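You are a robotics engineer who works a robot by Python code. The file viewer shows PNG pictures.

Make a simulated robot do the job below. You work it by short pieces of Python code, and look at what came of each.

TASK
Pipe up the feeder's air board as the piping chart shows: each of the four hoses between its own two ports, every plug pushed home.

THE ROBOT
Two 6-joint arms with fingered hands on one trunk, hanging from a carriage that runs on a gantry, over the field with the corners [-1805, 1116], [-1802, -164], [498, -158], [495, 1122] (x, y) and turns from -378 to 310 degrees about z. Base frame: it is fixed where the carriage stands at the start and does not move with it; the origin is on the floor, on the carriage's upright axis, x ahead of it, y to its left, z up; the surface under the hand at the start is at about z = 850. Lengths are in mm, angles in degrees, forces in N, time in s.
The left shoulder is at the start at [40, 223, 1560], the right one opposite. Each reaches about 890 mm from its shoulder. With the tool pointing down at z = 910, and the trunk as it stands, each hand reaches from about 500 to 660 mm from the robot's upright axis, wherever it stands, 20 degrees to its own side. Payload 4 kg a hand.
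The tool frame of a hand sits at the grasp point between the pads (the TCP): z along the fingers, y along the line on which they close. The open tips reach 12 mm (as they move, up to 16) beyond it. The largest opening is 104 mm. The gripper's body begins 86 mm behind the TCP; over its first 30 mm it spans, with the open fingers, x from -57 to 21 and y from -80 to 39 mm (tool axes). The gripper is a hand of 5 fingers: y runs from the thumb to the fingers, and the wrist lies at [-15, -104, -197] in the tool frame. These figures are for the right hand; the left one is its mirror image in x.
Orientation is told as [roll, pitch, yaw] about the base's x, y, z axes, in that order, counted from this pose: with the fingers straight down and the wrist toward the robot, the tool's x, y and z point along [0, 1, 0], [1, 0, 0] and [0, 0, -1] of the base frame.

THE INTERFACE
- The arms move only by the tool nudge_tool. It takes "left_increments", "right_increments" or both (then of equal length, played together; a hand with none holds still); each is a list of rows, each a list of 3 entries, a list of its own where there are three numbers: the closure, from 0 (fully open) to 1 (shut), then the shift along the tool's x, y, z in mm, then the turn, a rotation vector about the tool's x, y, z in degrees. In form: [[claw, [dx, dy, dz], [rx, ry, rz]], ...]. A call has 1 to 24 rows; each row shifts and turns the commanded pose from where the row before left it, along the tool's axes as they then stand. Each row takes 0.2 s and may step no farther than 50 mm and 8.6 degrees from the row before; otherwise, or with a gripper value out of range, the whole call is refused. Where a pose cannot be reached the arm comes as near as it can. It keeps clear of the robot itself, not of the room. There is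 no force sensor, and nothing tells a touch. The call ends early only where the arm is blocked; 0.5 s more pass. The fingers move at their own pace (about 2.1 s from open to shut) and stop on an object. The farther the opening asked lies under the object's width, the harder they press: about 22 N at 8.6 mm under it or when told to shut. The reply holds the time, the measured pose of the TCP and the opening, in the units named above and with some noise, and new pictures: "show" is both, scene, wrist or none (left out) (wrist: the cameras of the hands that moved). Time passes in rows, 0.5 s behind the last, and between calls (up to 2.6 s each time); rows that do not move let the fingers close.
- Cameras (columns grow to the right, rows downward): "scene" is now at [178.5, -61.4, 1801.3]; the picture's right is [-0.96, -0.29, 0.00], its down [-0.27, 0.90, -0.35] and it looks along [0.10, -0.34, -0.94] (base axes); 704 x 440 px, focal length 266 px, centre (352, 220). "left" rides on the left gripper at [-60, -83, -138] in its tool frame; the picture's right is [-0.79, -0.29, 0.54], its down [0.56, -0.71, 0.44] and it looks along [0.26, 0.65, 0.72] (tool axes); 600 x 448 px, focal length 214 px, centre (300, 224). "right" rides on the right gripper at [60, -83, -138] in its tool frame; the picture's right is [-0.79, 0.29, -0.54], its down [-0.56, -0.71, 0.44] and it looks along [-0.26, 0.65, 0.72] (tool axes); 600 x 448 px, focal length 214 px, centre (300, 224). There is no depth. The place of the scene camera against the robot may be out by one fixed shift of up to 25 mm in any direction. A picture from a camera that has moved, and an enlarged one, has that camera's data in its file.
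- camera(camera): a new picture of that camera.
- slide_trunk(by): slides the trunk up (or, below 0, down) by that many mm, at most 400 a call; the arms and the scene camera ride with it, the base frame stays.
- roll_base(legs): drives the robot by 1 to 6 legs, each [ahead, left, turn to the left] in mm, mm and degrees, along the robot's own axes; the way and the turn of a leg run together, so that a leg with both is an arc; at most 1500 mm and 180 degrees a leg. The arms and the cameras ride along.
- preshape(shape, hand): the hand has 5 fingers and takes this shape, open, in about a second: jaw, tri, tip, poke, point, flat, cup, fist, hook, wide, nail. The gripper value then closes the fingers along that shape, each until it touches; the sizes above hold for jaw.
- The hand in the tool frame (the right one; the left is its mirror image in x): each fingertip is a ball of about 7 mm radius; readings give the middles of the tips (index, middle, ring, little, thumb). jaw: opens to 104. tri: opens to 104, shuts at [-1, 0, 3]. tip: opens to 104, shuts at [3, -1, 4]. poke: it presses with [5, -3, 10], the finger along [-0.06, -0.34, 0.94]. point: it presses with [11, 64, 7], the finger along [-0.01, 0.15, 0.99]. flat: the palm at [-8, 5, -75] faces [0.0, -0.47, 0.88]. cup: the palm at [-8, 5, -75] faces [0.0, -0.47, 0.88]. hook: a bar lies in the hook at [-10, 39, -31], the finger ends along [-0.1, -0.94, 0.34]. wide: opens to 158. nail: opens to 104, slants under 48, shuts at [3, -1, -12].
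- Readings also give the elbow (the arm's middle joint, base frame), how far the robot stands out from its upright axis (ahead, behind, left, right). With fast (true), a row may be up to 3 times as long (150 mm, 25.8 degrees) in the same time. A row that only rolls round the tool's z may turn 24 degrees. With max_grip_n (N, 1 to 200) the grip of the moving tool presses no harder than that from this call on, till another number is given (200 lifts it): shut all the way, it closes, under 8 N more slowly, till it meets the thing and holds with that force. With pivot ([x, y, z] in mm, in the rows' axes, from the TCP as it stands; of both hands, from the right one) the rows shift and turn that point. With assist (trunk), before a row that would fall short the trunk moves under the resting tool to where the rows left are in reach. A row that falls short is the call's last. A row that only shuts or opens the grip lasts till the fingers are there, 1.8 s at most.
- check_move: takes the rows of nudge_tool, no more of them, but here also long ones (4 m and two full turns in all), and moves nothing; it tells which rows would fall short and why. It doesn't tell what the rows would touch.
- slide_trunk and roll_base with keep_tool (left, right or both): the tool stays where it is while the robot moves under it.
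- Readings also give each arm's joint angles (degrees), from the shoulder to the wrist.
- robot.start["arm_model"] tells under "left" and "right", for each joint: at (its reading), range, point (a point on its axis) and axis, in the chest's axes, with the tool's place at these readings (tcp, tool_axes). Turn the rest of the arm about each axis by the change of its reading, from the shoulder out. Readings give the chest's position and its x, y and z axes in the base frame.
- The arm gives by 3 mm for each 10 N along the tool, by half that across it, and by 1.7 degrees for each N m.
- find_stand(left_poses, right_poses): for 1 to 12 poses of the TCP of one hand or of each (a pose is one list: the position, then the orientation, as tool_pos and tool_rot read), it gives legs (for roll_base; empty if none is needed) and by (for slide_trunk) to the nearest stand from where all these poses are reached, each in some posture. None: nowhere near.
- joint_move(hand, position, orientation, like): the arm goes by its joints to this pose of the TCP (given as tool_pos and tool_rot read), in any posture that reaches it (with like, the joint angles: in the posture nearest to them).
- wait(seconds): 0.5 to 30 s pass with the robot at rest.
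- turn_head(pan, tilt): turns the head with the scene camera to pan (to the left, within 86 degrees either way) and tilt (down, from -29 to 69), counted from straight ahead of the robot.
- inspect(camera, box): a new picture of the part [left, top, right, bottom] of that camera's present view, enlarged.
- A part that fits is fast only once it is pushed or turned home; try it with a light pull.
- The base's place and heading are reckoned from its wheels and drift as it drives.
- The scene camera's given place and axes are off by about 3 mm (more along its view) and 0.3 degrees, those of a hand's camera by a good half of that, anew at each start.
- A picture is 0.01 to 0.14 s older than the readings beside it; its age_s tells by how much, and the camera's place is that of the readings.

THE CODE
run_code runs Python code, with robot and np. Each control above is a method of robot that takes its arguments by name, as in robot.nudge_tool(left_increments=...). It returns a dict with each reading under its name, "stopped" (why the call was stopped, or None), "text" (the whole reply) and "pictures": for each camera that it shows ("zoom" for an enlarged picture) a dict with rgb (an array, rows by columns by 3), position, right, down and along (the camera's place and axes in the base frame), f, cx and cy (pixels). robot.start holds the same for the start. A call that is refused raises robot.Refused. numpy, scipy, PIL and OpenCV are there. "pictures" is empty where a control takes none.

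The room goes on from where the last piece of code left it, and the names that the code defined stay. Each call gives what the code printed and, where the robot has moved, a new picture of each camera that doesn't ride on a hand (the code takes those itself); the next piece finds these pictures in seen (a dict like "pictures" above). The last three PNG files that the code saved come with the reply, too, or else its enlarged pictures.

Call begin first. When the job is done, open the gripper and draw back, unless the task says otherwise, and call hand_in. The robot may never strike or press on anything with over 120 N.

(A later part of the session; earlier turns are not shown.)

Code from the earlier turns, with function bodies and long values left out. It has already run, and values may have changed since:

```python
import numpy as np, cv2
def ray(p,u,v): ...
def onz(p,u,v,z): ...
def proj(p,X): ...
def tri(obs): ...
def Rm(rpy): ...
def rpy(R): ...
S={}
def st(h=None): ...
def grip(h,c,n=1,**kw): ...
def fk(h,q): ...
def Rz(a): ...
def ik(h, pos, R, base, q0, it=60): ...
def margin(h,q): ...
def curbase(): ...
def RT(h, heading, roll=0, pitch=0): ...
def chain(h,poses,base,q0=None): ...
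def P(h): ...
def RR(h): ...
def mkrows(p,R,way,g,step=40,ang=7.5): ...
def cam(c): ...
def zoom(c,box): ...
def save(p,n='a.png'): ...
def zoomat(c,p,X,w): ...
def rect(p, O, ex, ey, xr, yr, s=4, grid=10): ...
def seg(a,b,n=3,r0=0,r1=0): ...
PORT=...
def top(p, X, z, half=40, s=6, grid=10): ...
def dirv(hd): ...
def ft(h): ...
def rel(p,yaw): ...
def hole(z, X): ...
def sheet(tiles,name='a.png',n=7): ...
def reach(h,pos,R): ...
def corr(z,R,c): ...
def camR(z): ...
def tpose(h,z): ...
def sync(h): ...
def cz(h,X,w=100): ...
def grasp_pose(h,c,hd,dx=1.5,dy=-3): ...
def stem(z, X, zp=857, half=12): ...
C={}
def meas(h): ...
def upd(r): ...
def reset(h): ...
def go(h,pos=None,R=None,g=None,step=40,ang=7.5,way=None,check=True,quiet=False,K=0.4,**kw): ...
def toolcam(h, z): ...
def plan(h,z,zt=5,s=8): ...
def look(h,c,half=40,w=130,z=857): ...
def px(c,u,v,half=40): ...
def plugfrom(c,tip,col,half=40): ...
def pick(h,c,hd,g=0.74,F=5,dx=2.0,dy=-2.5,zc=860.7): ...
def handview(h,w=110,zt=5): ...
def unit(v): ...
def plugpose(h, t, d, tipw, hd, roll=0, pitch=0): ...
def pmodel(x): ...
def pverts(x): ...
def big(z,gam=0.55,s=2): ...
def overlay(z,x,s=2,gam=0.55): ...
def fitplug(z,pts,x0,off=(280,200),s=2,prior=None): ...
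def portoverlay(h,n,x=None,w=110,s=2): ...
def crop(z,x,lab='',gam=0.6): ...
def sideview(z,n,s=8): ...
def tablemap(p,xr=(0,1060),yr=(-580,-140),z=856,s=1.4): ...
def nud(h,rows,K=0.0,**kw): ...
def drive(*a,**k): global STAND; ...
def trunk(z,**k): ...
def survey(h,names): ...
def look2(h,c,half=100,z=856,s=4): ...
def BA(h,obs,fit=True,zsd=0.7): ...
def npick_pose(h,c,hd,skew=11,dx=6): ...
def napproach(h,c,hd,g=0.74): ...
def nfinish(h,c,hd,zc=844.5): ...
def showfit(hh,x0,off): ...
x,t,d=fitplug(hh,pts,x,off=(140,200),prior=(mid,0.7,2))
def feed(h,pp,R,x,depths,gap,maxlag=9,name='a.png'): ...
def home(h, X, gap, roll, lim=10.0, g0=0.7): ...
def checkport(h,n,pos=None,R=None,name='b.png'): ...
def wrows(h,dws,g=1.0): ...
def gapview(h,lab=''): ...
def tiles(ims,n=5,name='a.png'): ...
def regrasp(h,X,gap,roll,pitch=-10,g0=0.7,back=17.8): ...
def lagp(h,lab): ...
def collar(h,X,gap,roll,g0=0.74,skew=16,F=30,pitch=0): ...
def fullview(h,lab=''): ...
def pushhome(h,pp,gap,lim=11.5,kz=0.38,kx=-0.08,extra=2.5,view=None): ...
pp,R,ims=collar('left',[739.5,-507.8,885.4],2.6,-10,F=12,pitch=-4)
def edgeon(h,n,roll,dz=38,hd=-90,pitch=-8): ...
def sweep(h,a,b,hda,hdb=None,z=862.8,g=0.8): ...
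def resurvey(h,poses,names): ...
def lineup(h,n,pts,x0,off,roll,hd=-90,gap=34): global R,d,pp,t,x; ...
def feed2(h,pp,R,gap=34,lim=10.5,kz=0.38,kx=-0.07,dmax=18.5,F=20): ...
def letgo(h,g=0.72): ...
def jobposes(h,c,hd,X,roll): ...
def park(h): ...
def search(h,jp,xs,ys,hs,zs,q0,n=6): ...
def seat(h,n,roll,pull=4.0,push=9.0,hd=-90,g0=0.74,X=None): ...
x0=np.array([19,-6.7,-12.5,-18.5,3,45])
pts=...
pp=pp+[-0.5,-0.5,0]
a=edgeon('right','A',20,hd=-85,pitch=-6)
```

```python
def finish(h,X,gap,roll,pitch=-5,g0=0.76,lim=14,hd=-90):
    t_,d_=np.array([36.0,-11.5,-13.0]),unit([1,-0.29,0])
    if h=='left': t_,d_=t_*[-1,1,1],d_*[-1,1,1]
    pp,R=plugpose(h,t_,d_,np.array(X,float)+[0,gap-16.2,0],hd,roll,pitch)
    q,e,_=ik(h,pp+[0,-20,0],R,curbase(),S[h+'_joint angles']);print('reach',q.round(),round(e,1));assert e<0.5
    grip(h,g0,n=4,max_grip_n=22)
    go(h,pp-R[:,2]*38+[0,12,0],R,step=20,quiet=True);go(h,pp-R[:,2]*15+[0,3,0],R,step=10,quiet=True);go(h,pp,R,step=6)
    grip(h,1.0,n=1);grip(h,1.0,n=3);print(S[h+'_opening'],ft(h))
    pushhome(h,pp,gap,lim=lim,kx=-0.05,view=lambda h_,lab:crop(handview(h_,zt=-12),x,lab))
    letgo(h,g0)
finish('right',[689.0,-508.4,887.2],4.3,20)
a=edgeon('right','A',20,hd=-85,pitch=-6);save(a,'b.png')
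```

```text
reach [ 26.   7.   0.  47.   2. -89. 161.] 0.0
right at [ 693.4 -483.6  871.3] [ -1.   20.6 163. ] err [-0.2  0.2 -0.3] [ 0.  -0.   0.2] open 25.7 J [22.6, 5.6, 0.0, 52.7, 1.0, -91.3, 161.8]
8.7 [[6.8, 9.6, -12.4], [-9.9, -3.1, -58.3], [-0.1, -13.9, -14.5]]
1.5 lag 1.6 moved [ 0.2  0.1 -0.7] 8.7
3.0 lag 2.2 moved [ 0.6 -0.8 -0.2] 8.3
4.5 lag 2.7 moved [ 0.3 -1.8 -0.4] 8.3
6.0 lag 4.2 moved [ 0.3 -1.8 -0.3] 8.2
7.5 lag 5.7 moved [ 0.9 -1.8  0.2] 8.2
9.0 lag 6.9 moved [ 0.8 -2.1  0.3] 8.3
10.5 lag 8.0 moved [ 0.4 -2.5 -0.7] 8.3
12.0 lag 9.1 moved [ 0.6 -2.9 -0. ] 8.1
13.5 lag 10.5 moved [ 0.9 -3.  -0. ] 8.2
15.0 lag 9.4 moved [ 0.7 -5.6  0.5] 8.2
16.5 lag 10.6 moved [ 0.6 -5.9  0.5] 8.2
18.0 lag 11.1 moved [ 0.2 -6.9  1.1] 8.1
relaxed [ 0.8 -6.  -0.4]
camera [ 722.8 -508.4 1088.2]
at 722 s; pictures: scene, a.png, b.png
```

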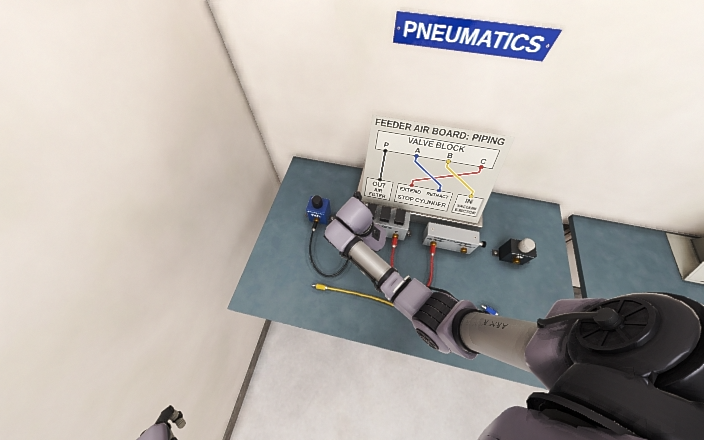

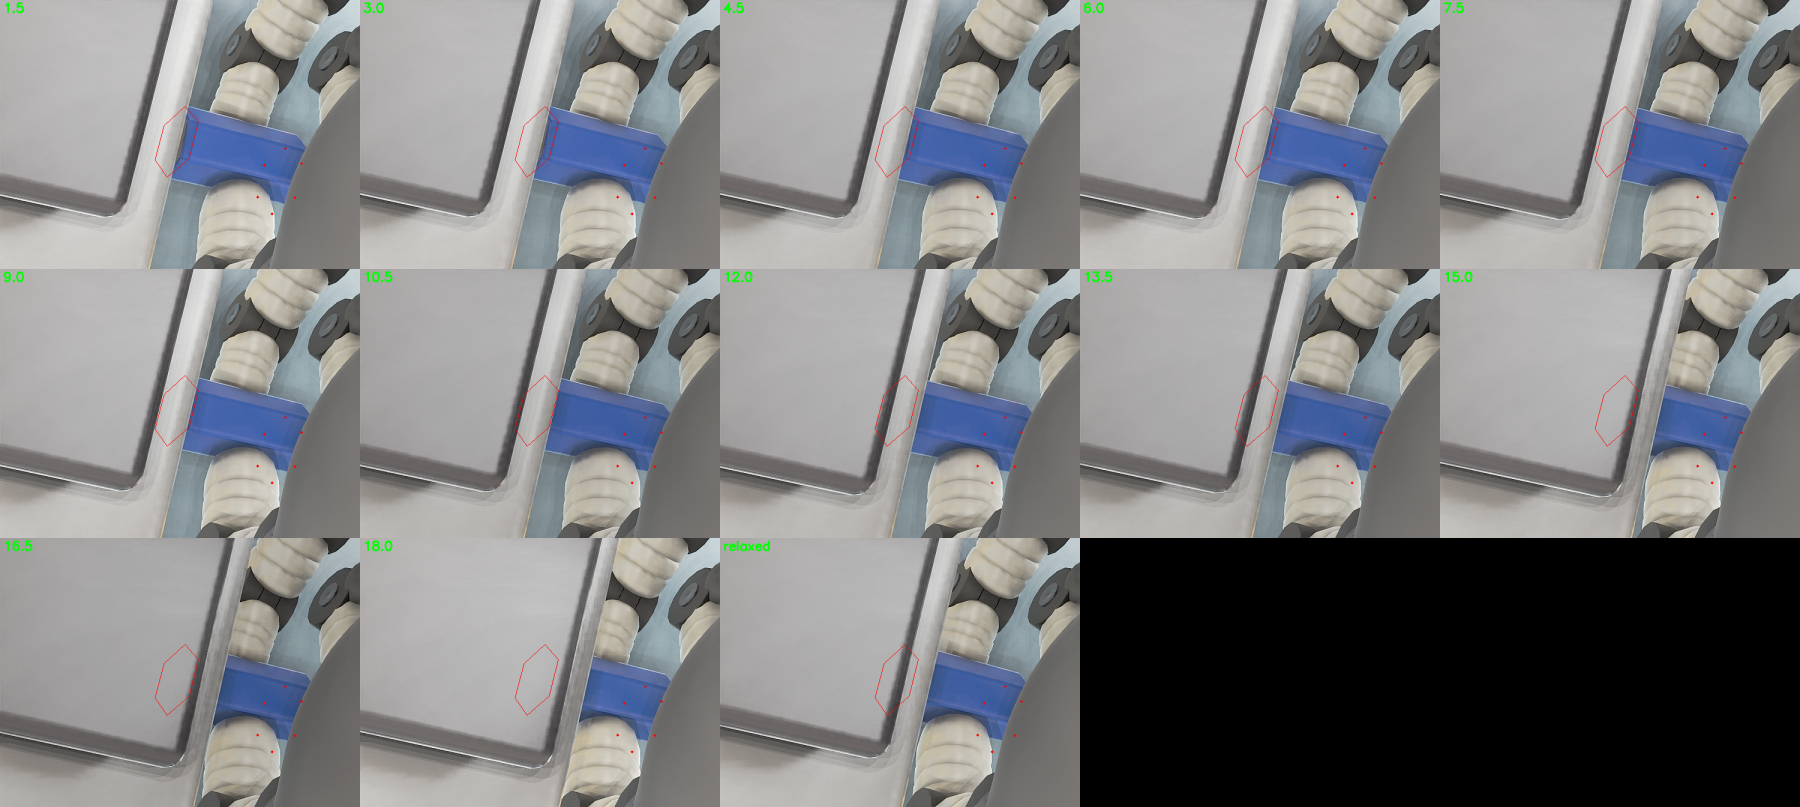

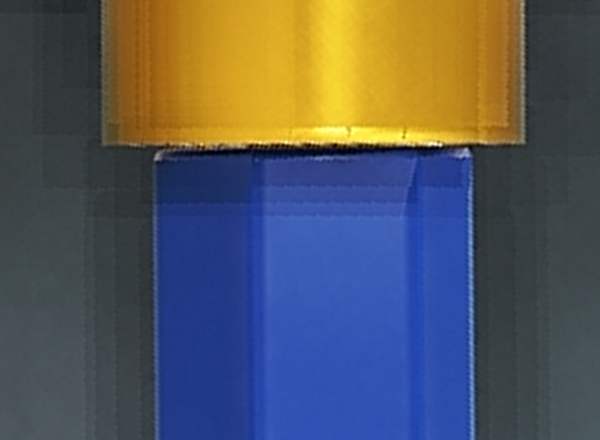

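```python
go('right',way=[([690,-430,970],RT('right',-55,15)),([700,-430,1000],RT('right',-30,5))],quiet=True)
drive(492,150,-32);drive(492,150,-8)
upd(robot.turn_head(pan=-55,tilt=62))
go('right',[770,-290,930],RT('right',0,0))
save(look2('right',[820,-280],half=80),'b.png')
ps=cam('scene');zs=zoomat('scene',ps,[550,-350,860],360);save(tablemap(zs),'a.png')
```

```text
left [937.8, 183.4, 1092.7] [-0.1, 0.0, -31.6] open 29.8 J [-15.6, -4.1, 0.0, 136.1, -2.6, -83.4, -2.8] elb [580.3, 334.6, 1160.8]
right [706.3, -340.4, 1000.5] [0.0, 5.0, -120.3] open 25.9 J [7.6, -8.3, 0.0, 89.0, -40.5, -94.8, 85.2] elb [501.5, -57.1, 1166.7]
base [495.4, 151.3, -32.0] chest [493.8, 152.1, 1500.5] t 725.7
left [887.1, 362.6, 1091.8] [-0.2, -0.1, -7.5] open 29.8 J [-15.7, -4.0, 0.0, 136.2, -2.4, -83.3, -2.7] elb [496.9, 351.6, 1163.0]
right [890.5, -211.1, 999.3] [-0.2, 4.9, -96.0] open 25.9 J [7.7, -8.4, 0.0, 88.9, -40.6, -94.9, 85.3] elb [585.3, -34.9, 1167.8]
base [492.2, 153.4, -7.4] chest [493.8, 151.9, 1500.5] t 727.2
right at [ 767.8 -289.7  930.3] [  0.2   0.  -90.2] err [-2.2  0.3  0.3] [ 0.  -0.2 -0.2] open 25.9 J [-12.9, 4.5, 0.0, 95.7, -32.9, -79.9, 88.9]
at 730 s; pictures: scene, b.png, a.png
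```

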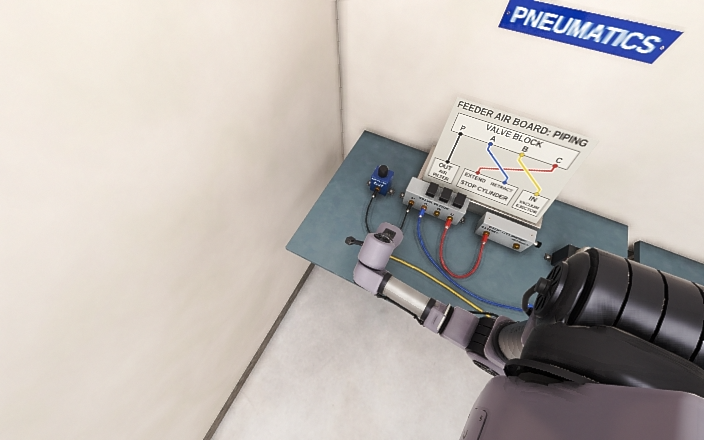

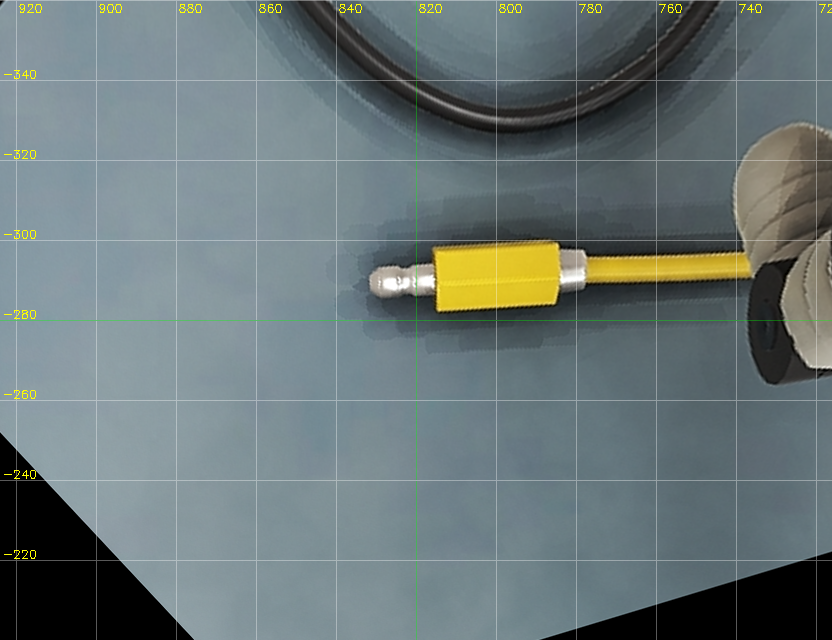

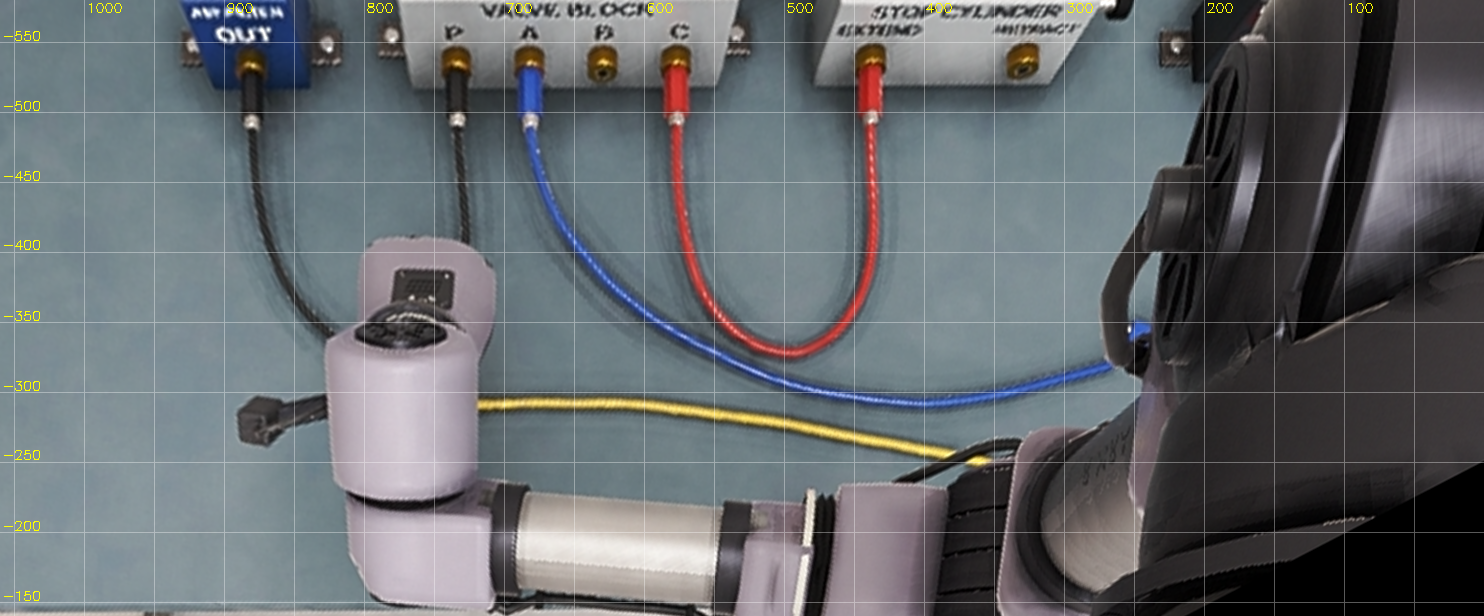

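```python
c=np.array([800.1,-291.3]);hd=3.7
im=napproach('right',c,hd,g=0.75);save(im,'b.png')
nfinish('right',c,hd)
assert S['right_opening']>5
t,d=np.array([35,-10.5,-13.5]),unit([1,-0.3,-0.05])
way=[plugpose('right',t,d,tp,hd_,ro) for tp,hd_,ro in [([825,-310,905],-5,0),([780,-375,925],-25,5),([720,-425,925],-45,10)]]
go('right',way=way,step=15,ang=4);print(ft('right'))
```

```text
right at [ 793.9 -292.3  874.8] [  0.1   0.1 -97.3] err [-0.  -0.3 -0.2] [ 0.1 -0.1  0. ] open 25.9 J [-4.6, 3.1, 0.0, 77.3, -35.2, -75.7, 99.8]
right at [ 794.6 -293.9  845.3] [  0.1  -0.1 -97.3] err [ 0.6 -1.9  0.8] [-0.1 -0.  -0. ] open 26.2 J [-2.8, 3.0, 0.0, 69.5, -36.5, -70.8, 103.5]
12.1 [[6.4, 12.4, -12.3], [-11.0, -3.3, -56.6], [-0.2, -13.3, -12.2]]
11.5 [[7.3, 9.7, -12.6], [-11.0, -3.3, -56.6], [-0.1, -14.8, -13.6]]
9.3 [[6.4, 9.2, -12.9], [-9.6, -2.2, -57.8], [-0.4, -13.6, -13.3]]
8.2 [[7.5, 7.7, -12.3], [-10.0, -2.6, -59.2], [-1.9, -13.8, -13.4]]
right at [ 695.9 -398.7  913.8] [  -5.7    9.2 -152. ] err [ 0.6 -1.5  0.3] [ 0.1  0.  -0.1] open 8.2 J [-6.3, 29.1, 0.0, 84.3, 16.0, -103.6, 139.0]
[[7.5, 7.7, -12.3], [-10.0, -2.6, -59.2], [-1.9, -13.8, -13.4]]
at 743 s; pictures: scene, b.png, a.png
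```

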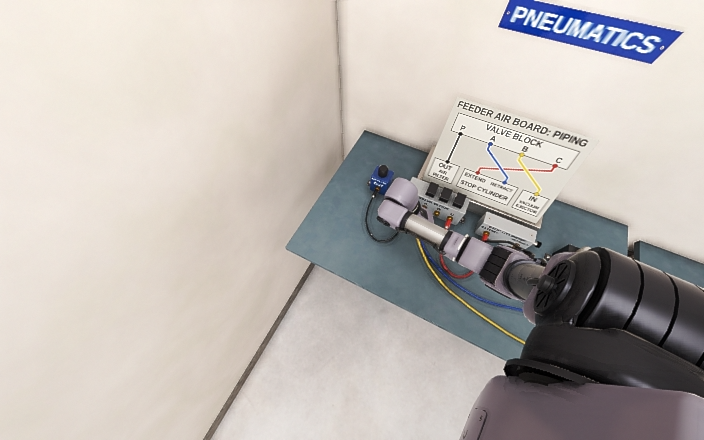

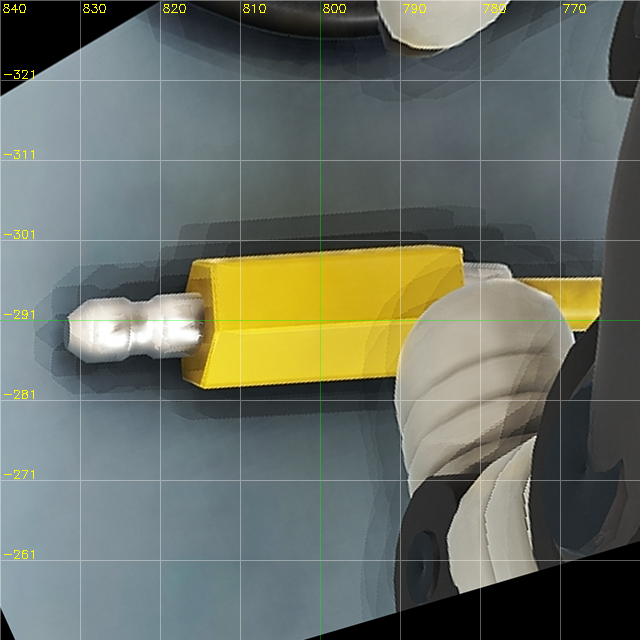

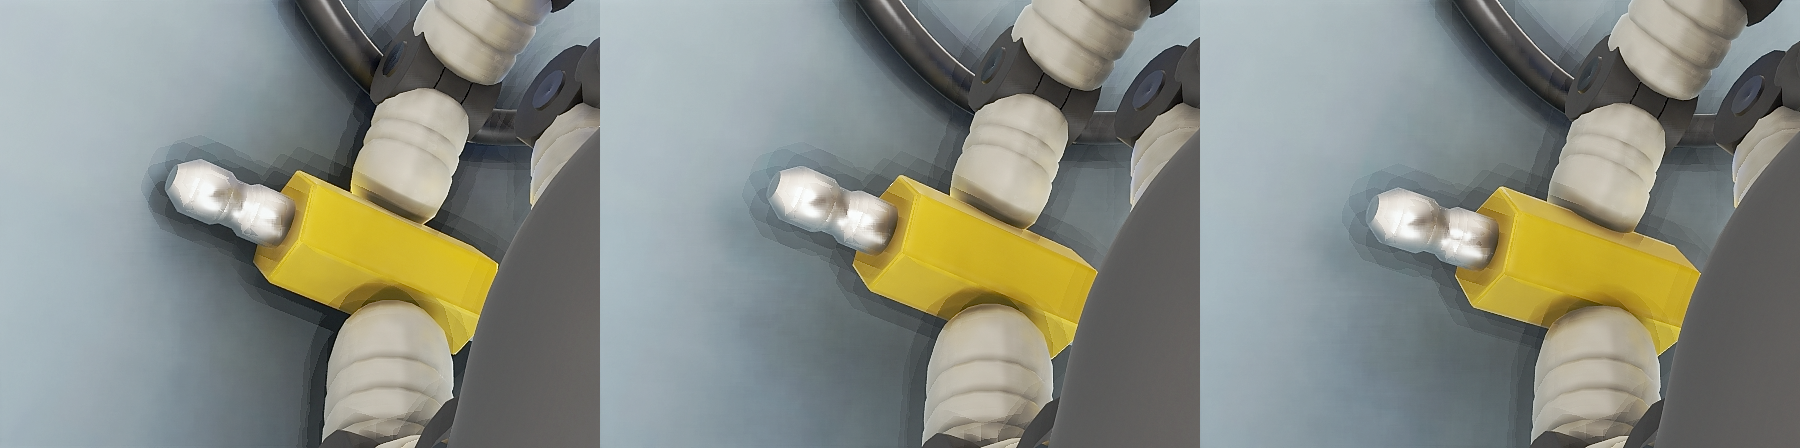

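```python
q=S['right_joint angles'];ok=True
for b in [(492,150,-20,1500),(492,110,-20,1500),(492,62,-20,1500),(492,62,-33,1500)]:
    q,e,_=ik('right',C['right'][0],C['right'][1],b,q);print(b,q.round(),round(e,1));ok&=e<0.5
X=np.array(PORT['B'])
for pit in (0,7):
  for dy in (36,-30):
    pq,Rq=plugpose('right',t,unit([1,-0.32,-np.radians(pit)]),X+[0,dy,0],-90,12);print(pit,dy,ik('right',pq,Rq,(492,62,-33,1500),[20,4,0,60,5,-100,159])[:2])
assert ok
drive(492,150,-20,keep_tool='right')
drive(492,62,-33,keep_tool='right');print(C['right'][0],ft('right'))
way=[plugpose('right',t,d,tp,hd_,ro) for tp,hd_,ro in [([665,-455,922],-68,12),(X+[0,36,25],-86,12),(X+[0,36,0],-90,12)]]
go('right',way=way,step=10,ang=4);print(ft('right'))
hh=handview('right',zt=-12)
x0=np.array([19,-6.2,-13,-17.5,5,45])
save(showfit(hh,x0,(260,200)));save(cam('right'),'b.png')
```

```text
(492, 150, -20, 1500) [  11.   14.    0.   71.   -6. -103.  124.] 0.0
(492, 110, -20, 1500) [   7.   10.    0.   77.   -9. -105.  126.] 0.0
(492, 62, -20, 1500) [   4.    4.    0.   82.  -14. -107.  127.] 0.0
(492, 62, -33, 1500) [  14.   -8.    0.   67.  -29. -101.  119.] 0.0
0 36 (array([  16.036,    3.587,    0.   ,   61.828,   -0.845, -103.344,  161.771]), np.float64(0.044088522948439964))
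0 -30 (array([ 26.394,   8.652,   0.   ,  44.646,   1.848, -96.509, 157.747]), np.float64(0.011681248972570162))
7 36 (array([  18.006,    5.713,    0.   ,   59.964,    5.361, -106.286,  157.726]), np.float64(0.030649672307471072))
7 -30 (array([ 29.862,  10.351,   0.   ,  39.49 ,   6.709, -98.053, 152.472]), np.float64(0.04817542964748743))
left [921.4, 271.5, 1092.6] [0.0, 0.0, -20.2] open 29.8 J [-15.6, -4.1, 0.0, 136.1, -2.6, -83.5, -2.8] elb [541.7, 343.5, 1162.9]
right [697.7, -396.4, 913.2] [-5.6, 9.2, -151.8] open 8.2 J [10.7, 13.7, 0.0, 70.7, -6.0, -102.5, 123.9] elb [516.5, -179.7, 1176.4]
base [494.5, 149.2, -20.1] chest [493.6, 150.5, 1500.3] t 745.0
left [935.1, 86.8, 1092.6] [0.1, 0.0, -33.0] open 29.8 J [-15.6, -4.1, 0.0, 136.1, -2.6, -83.4, -2.8] elb [582.1, 242.8, 1161.6]
right [697.8, -396.4, 913.4] [-5.5, 8.9, -151.9] open 8.2 J [14.7, -7.8, 0.0, 66.7, -29.1, -100.4, 119.3] elb [527.8, -170.6, 1177.2]
base [493.3, 65.2, -33.2] chest [491.7, 64.8, 1500.0] t 749.6
[ 697.791 -397.478  914.126] [[7.5, 7.7, -12.3], [-10.0, -2.6, -59.2], [-1.9, -13.8, -13.4]]
right at [ 642.5 -437.9  875.4] [ -6.1  11.2 163. ] err [ 0.6 -1.9 -0.3] [-0.2 -0.1  0. ] open 8.2 J [16.8, 4.5, 0.0, 61.1, 1.1, -104.1, 159.0]
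[[7.5, 7.7, -12.3], [-10.0, -2.6, -59.2], [-1.9, -13.8, -13.4]]
at 753 s; pictures: scene, a.png, b.png
```

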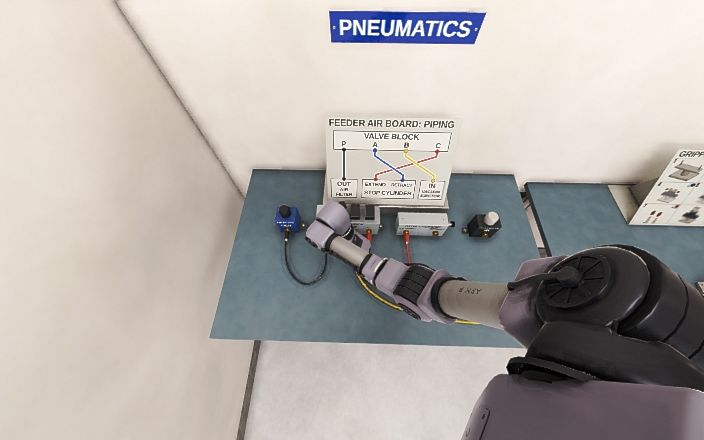

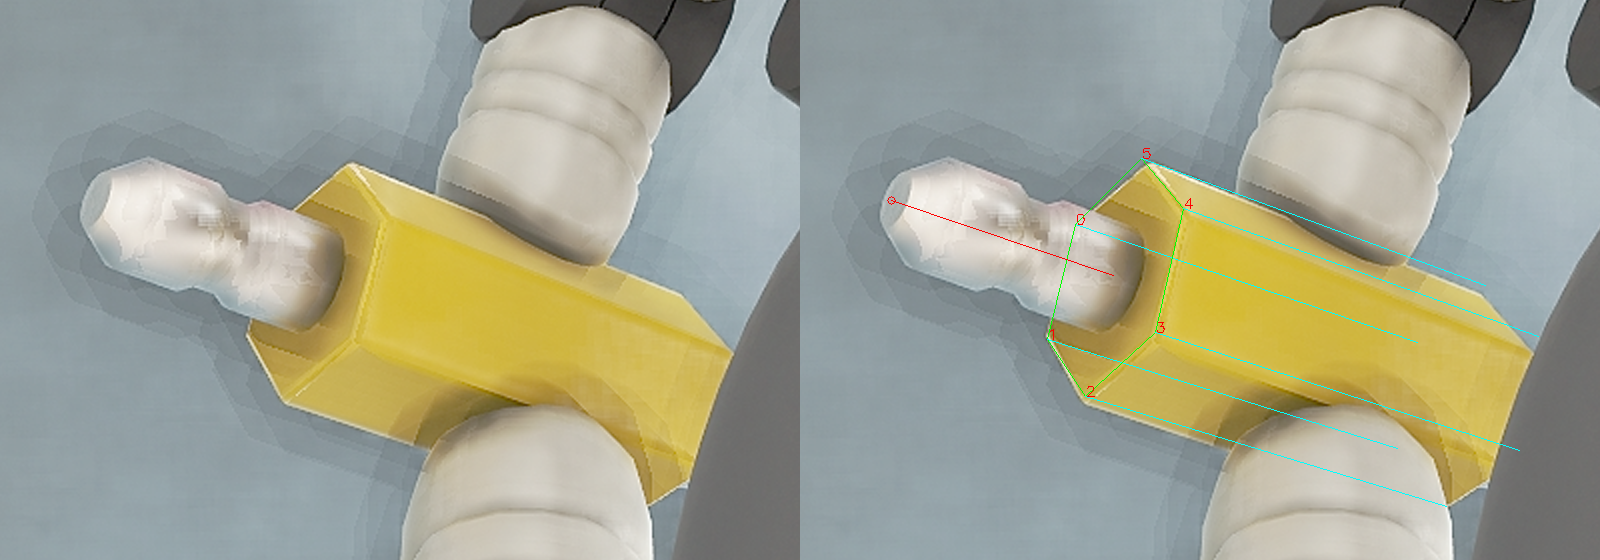

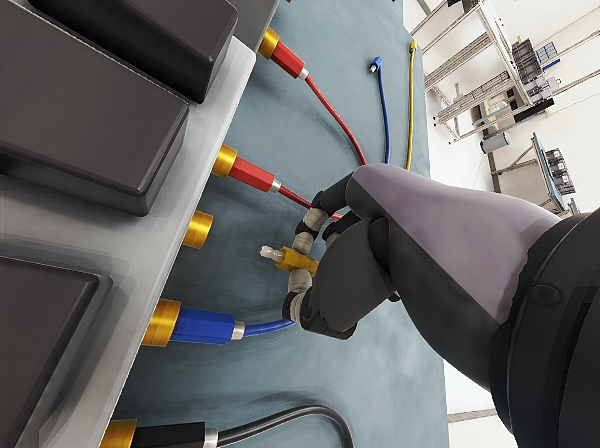

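```python
print('yellow right plug about',onz(cam('right'),413,47,857))
pts=dict(F5=(351,162),F4=(388,217),F3=(356,340),F2=(285,404),F1=(247,333),T=(94,199),B5=(683,294),B4=(732,355),B2=(650,506))
lineup('right','B',pts,x0,(260,200),12)
```

```text
yellow right plug about [  44.348 -217.412  857.   ]
fit [ 18.76  -6.38 -13.12 -17.14   5.94  42.34] sd [0.23 0.4  0.66 0.27 0.44 0.59] rms 2.05 tip [ 34.26 -11.15 -14.81] dir [ 0.95  -0.293 -0.104]
end of push [ 30.  10.   0.  39.   6. -97. 152.] 0.0
right at [ 640.8 -437.7  877.6] [ -9.4  10.5 163. ] err [-0.5  0.   1.3] [-0.1  0.1  0.3] open 8.2 J [18.2, 5.7, 0.0, 59.2, 4.2, -105.2, 157.0]
camera [ 673.087 -533.162 1017.415]
at 755 s; pictures: scene, a.png
```

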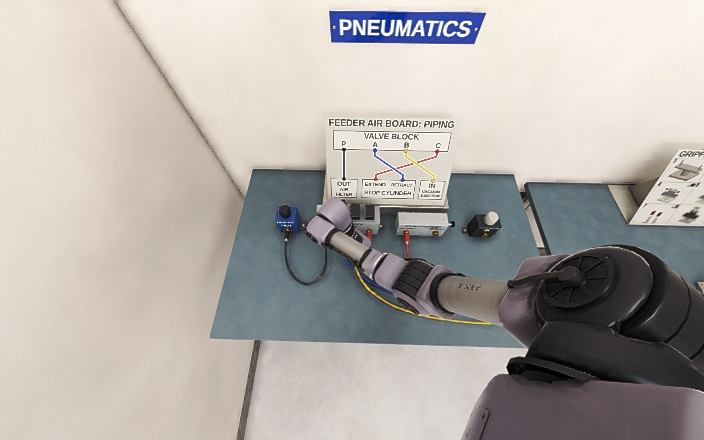

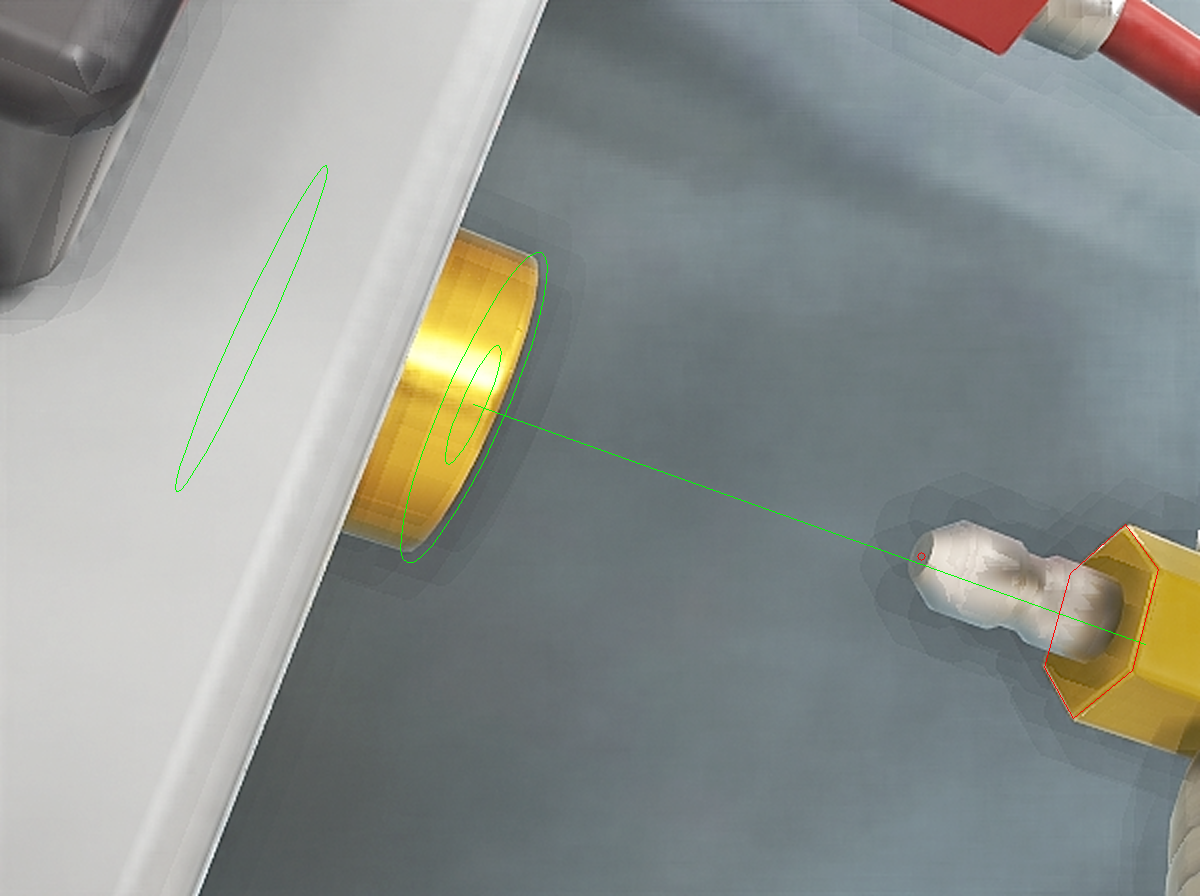

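```python
pp=pp+[0,-0.4,0]
dep=feed2('right',pp,R,lim=12.5,F=22)
letgo('right',0.8)
a=edgeon('right','B',15,hd=-85,pitch=-6,dz=42);save(a,'b.png')
```

```text
-2 depth -2.8 lag 0.8  dx 0.3 dz -1.3 8.2
0 depth -0.8 lag 0.8  dx -0.4 dz -0.6 8.2
2 depth 0.2 lag 1.8  dx -0.5 dz -0.8 8.2
4 depth 2.5 lag 1.5  dx -0.4 dz -0.9 8.1
6 depth 3.4 lag 2.6  dx -0.2 dz -1.3 8.1
8 depth 4.3 lag 3.7  dx -0.9 dz -0.1 7.8
10 depth 9.1 lag 0.9  dx -0.5 dz 0.5 7.8
12 depth 8.8 lag 3.2  dx -0.2 dz -0.1 7.2
14 depth 10.7 lag 3.3  dx -0.5 dz -0.8 6.7
16 depth 10.0 lag 6.0  dx -0.2 dz -1.2 6.6
18 depth 11.4 lag 6.6  dx 0.1 dz -0.9 6.5
20 depth 11.7 lag 8.3  dx -0.2 dz -0.9 6.5
22 depth 12.7 lag 9.3  dx -0.3 dz -0.9 6.4
24 depth 13.1 lag 10.9  dx -0.5 dz -0.7 6.4
26 depth 14.6 lag 11.4  dx -0.9 dz -0.2 5.9
28 depth 14.6 lag 13.4  dx -0.4 dz -0.1 5.4
relaxed [  0.  -13.7  -0.1]
camera [ 686.5 -507.7 1090.5]
at 770 s; pictures: scene, a.png, b.png
```

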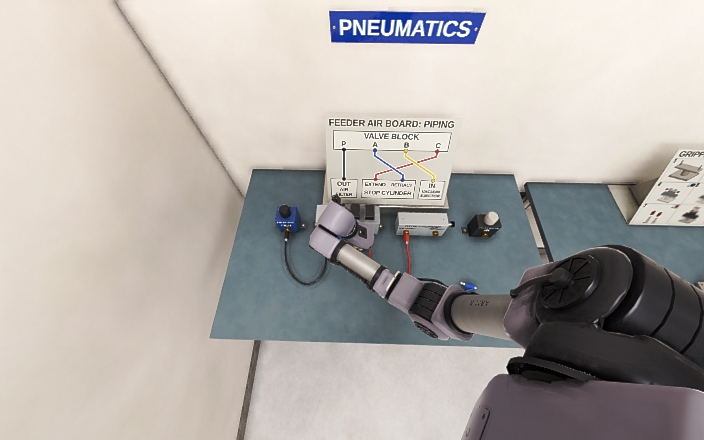

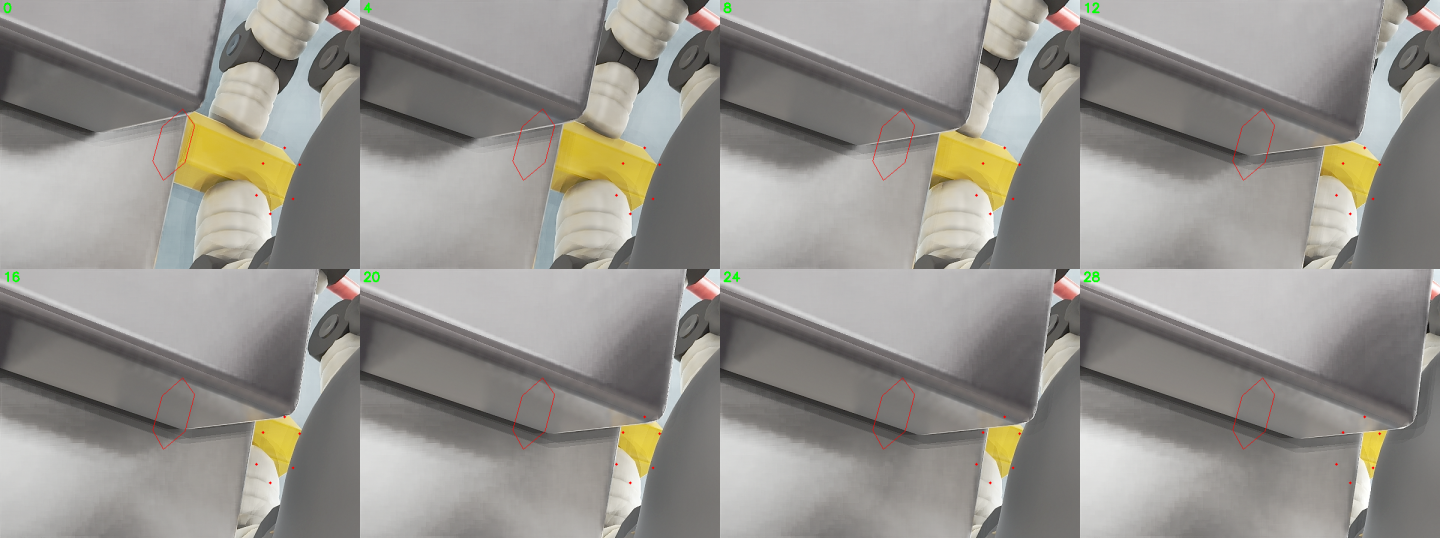

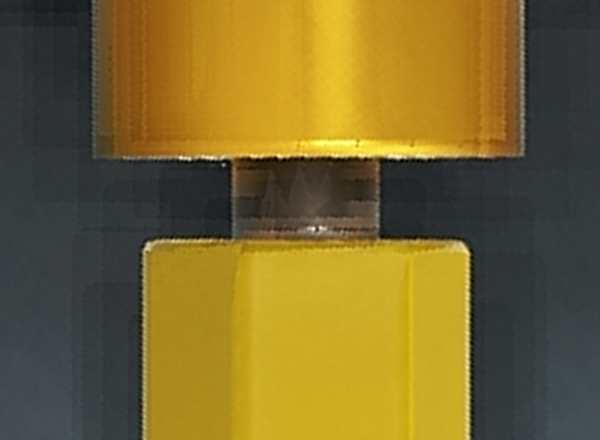

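```python
finish('right',[639.0,-509.0,887.2],4.1,12,g0=0.78)
a=edgeon('right','B',15,hd=-85,pitch=-6,dz=42);save(a,'b.png')
```

```text
reach [ 24.   8.   0.  48.  -3. -94. 160.] 0.1
Traceback (most recent call last):
  File "code131", line 2, in <module>
    finish('right',[639.0,-509.0,887.2],4.1,12,g0=0.78)
    ~~~~~~^^^^^^^^^^^^^^^^^^^^^^^^^^^^^^^^^^^^^^^^^^^^^
  File "code125", line 8, in finish
    go(h,pp-R[:,2]*38+[0,12,0],R,step=20,quiet=True);go(h,pp-R[:,2]*15+[0,3,0],R,step=10,quiet=True);go(h,pp,R,step=6)
                                                                                                     ~~^^^^^^^^^^^^^^^
  File "code38", line 38, in go
    r=nud(h,rows[i:i+24],K=K if i+24>=len(rows) else 0,**kw)
  File "code64", line 12, in nud
    if np.linalg.norm(pm-p)>5: reset(h);raise Exception('large deviation %s\n'%(pm-p).round(1)+r['text'])
                                        ^^^^^^^^^^^^^^^^^^^^^^^^^^^^^^^^^^^^^^^^^^^^^^^^^^^^^^^^^^^^^^^^^
Exception: large deviation [3.5 1.1 4.3]
time: 774.4
left_tool_pos: [936.2, 85.2, 1092.9]
left_tool_rot: [0.0, -0.1, -32.9]
left_opening: 29.8
left_shape: nail
left_fingertips: [[-7.4, 21.3, -11.9], [9.8, -4.1, -46.7], [26.1, -6.2, -55.0], [41.5, -9.7, -62.0], [-1.8, -22.8, -13.4]]
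left_joint angles: [-15.6, -4.1, 0.0, 136.1, -2.6, -83.4, -2.8]
left_elbow: [582.1, 242.8, 1161.6]
right_tool_pos: [645.6, -483.2, 875.7]
right_tool_rot: [1.8, 12.2, 163.3]
right_opening: 22.0
right_shape: nail
right_fingertips: [[7.4, 16.9, -10.9], [-9.5, -4.1, -48.5], [-26.5, -6.2, -56.3], [-41.7, -10.4, -62.3], [0.0, -19.3, -13.3]]
right_joint angles: [20.9, 5.7, 0.0, 53.3, -4.2, -97.4, 161.4]
right_elbow: [511.2, -254.8, 1190.1]
right joints allow a turn about the tool's z of: [10.0, -150.0]
trunk travel left (down, up): [-673.0, 127.0]
robot x, y, heading: [493.3, 65.2, -33.2]
stands out: [528.0, 94.0, 323.0, 431.0]
chest position: [493.7, 65.3, 1500.0]
chest axes: [[0.8376, -0.5462, 0.0011], [0.5462, 0.8376, 0.0004], [-0.0011, 0.0003, 1.0]]
head pan, tilt: [-55.0, 62.0]
at 774 s; pictures: scene
```

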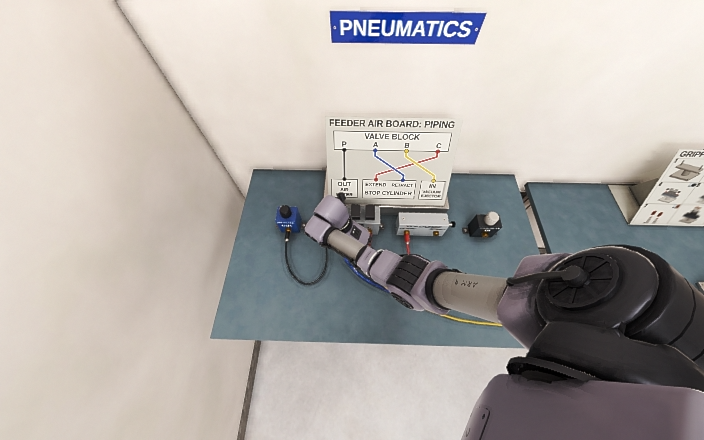

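```python
v=cam('right');zz=zoomat('right',v,[300,235],230)
nud('right',[[0.78,[0,0,-7],[0,0,0]]]*3);reset('right');print(C['right'][0])
v2_=cam('right');z2_=zoomat('right',v2_,[300,235],230)
save(np.hstack([big(zz,0.7,1),big(z2_,0.7,1)]))
```

```text
[ 636.247 -483.193  891.517]
at 776 s; pictures: scene, a.png
```

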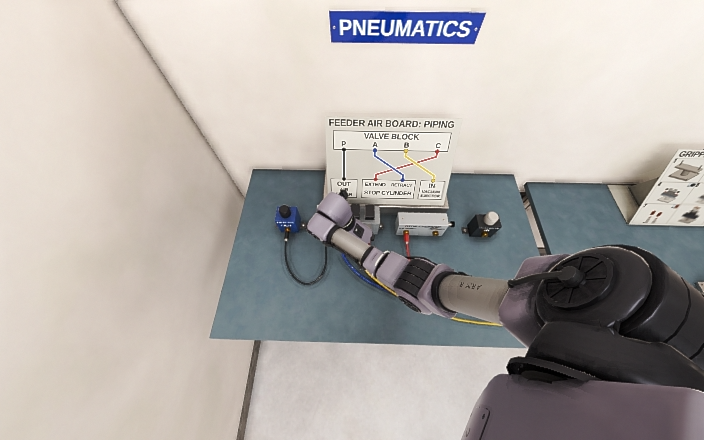

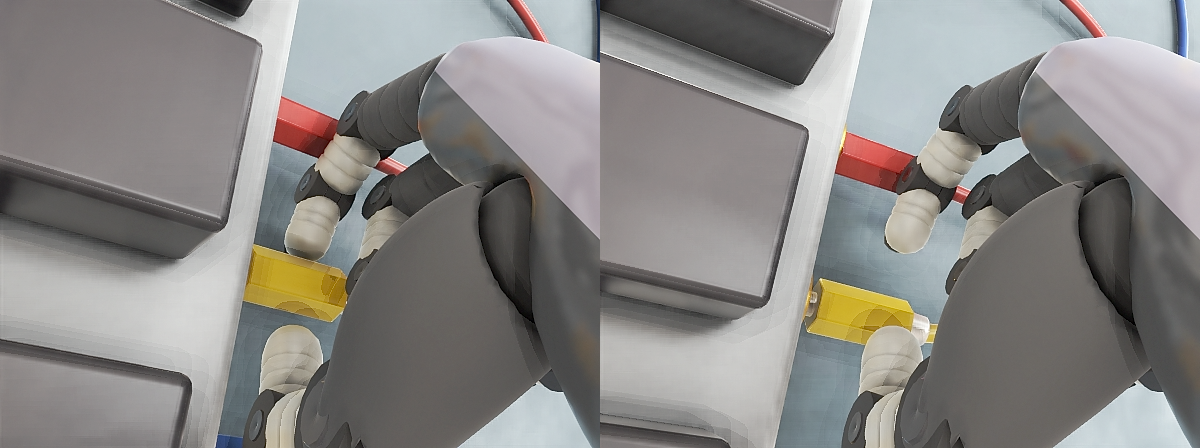

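```python
go('right',C['right'][0]+[-3,15,25],step=10,quiet=True)
pp,R,ims=regrasp('right',[639.0,-509.0,887.2],4.1,5,pitch=-6,g0=0.76,back=18.3)
tiles(ims,2,'b.png')
```

```text
reach [ 22.   4.   0.  49. -19. -96. 149.] 0.0
right at [ 637.3 -486.4  887.9] [  6.    5.  179.8] err [-0.4 -0.  -1.1] [-0.   0.  -0.2] open 26.9 J [19.6, 2.5, 0.0, 53.7, -19.4, -97.5, 149.5]
7.2 [[6.4, 10.2, 3.8], [-10.1, 9.7, 4.1], [-0.2, -13.1, 2.5]] [ 0.8  0.1 -0.6]
at 786 s; pictures: scene, b.png
```

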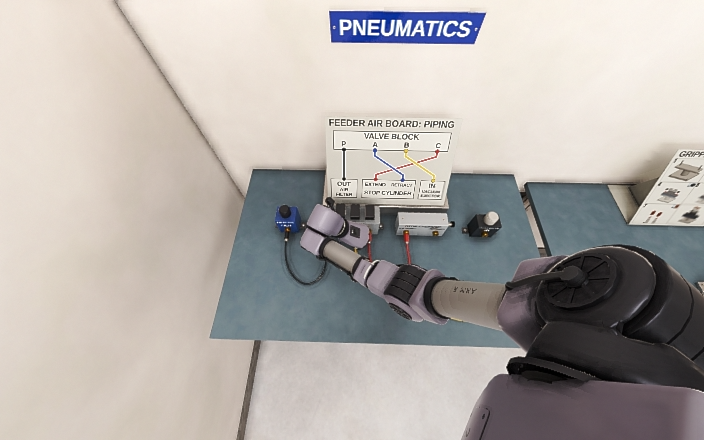

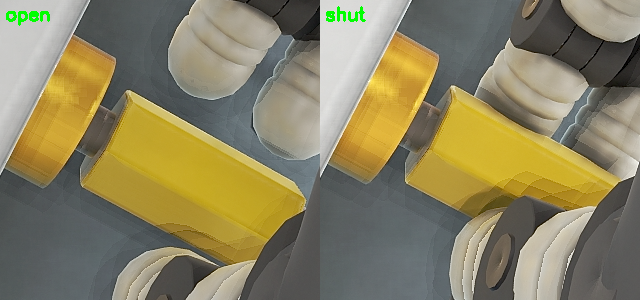

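```python
pushhome('right',pp,4.1,lim=13,kx=-0.04,extra=3.0,view=gapview)
```

```text
1.5 lag 0.8 moved [ 0.4 -0.7 -0.7] 7.2
3.0 lag 2.1 moved [ 0.3 -0.9 -0.8] 7.2
4.5 lag 3.3 moved [-0.7 -1.2 -1.2] 7.2
6.0 lag 4.7 moved [-0.8 -1.3 -1.1] 6.8
7.5 lag 5.7 moved [-0.7 -1.8 -0.6] 7.2
9.0 lag 7.3 moved [-1.5 -1.7  0. ] 7.2
10.5 lag 9.0 moved [-1.8 -1.5 -0.7] 7.3
12.0 lag 7.6 moved [-0.7 -4.4 -0.5] 6.6
13.5 lag 7.8 moved [-2.  -5.7 -0.3] 6.6
15.0 lag 9.0 moved [-2.1 -6.  -0.6] 6.6
16.5 lag 11.1 moved [-2.1 -5.4 -1. ] 6.6
18.0 lag 10.4 moved [-1.3 -7.6 -0.4] 6.6
relaxed [-0.4 -6.5 -1.7]
at 792 s; pictures: scene, a.png
```

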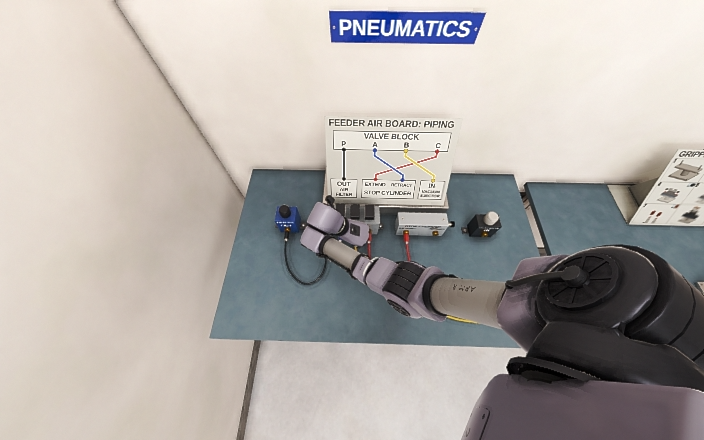

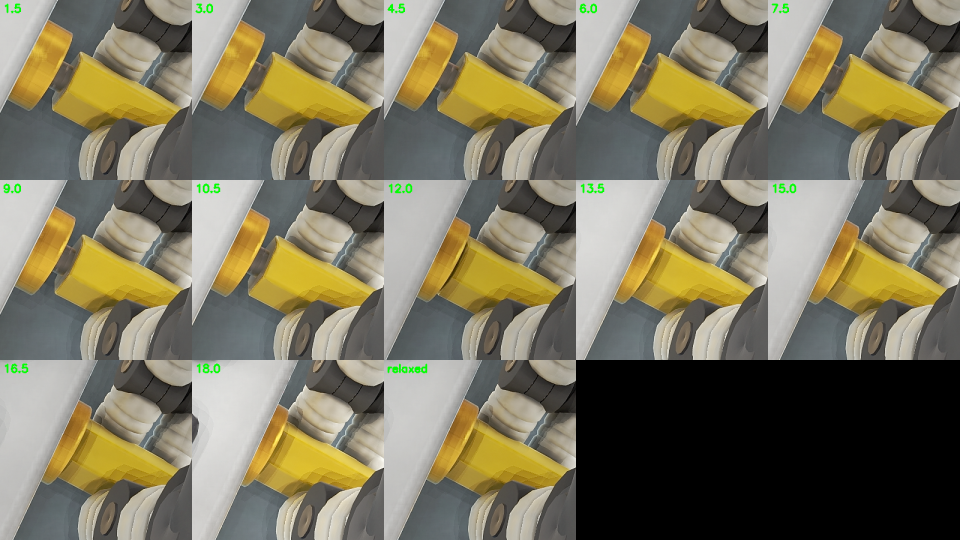

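```python
def pulltest(h,pull=4.5,push=6):
    m0=meas(h)[0];c0=C[h][0].copy();c0[1]=m0[1]
    for lab,dy in [('pull',-pull),('neutral',0),('push',push),('end',1.0)]:
        go(h,c0+[0,-dy,0.3*dy],step=2,K=0,quiet=True,check=False);print(lab,dy,'moved',(meas(h)[0]-m0).round(1))
pulltest('right')
letgo('right',0.78)
ims=[edgeon('right',n,12,hd=-85,pitch=-6,dz=45) for n in('B','C','A','P')]
save(np.vstack([np.hstack(ims[:2]),np.hstack(ims[2:])]))
```

```text
pull -4.5 moved [-0.1  1.4  1. ]
neutral 0 moved [-0.   0.7  1.3]
push 6 moved [-0.  -0.1  0.9]
end 1.0 moved [0.2 0.6 1.3]
camera [ 695.2 -507.1 1091.2]
camera [ 644.8 -506.7 1089.8]
camera [ 745.4 -506.9 1090.2]
camera [ 794.5 -507.1 1090.7]
at 803 s; pictures: scene, a.png
```

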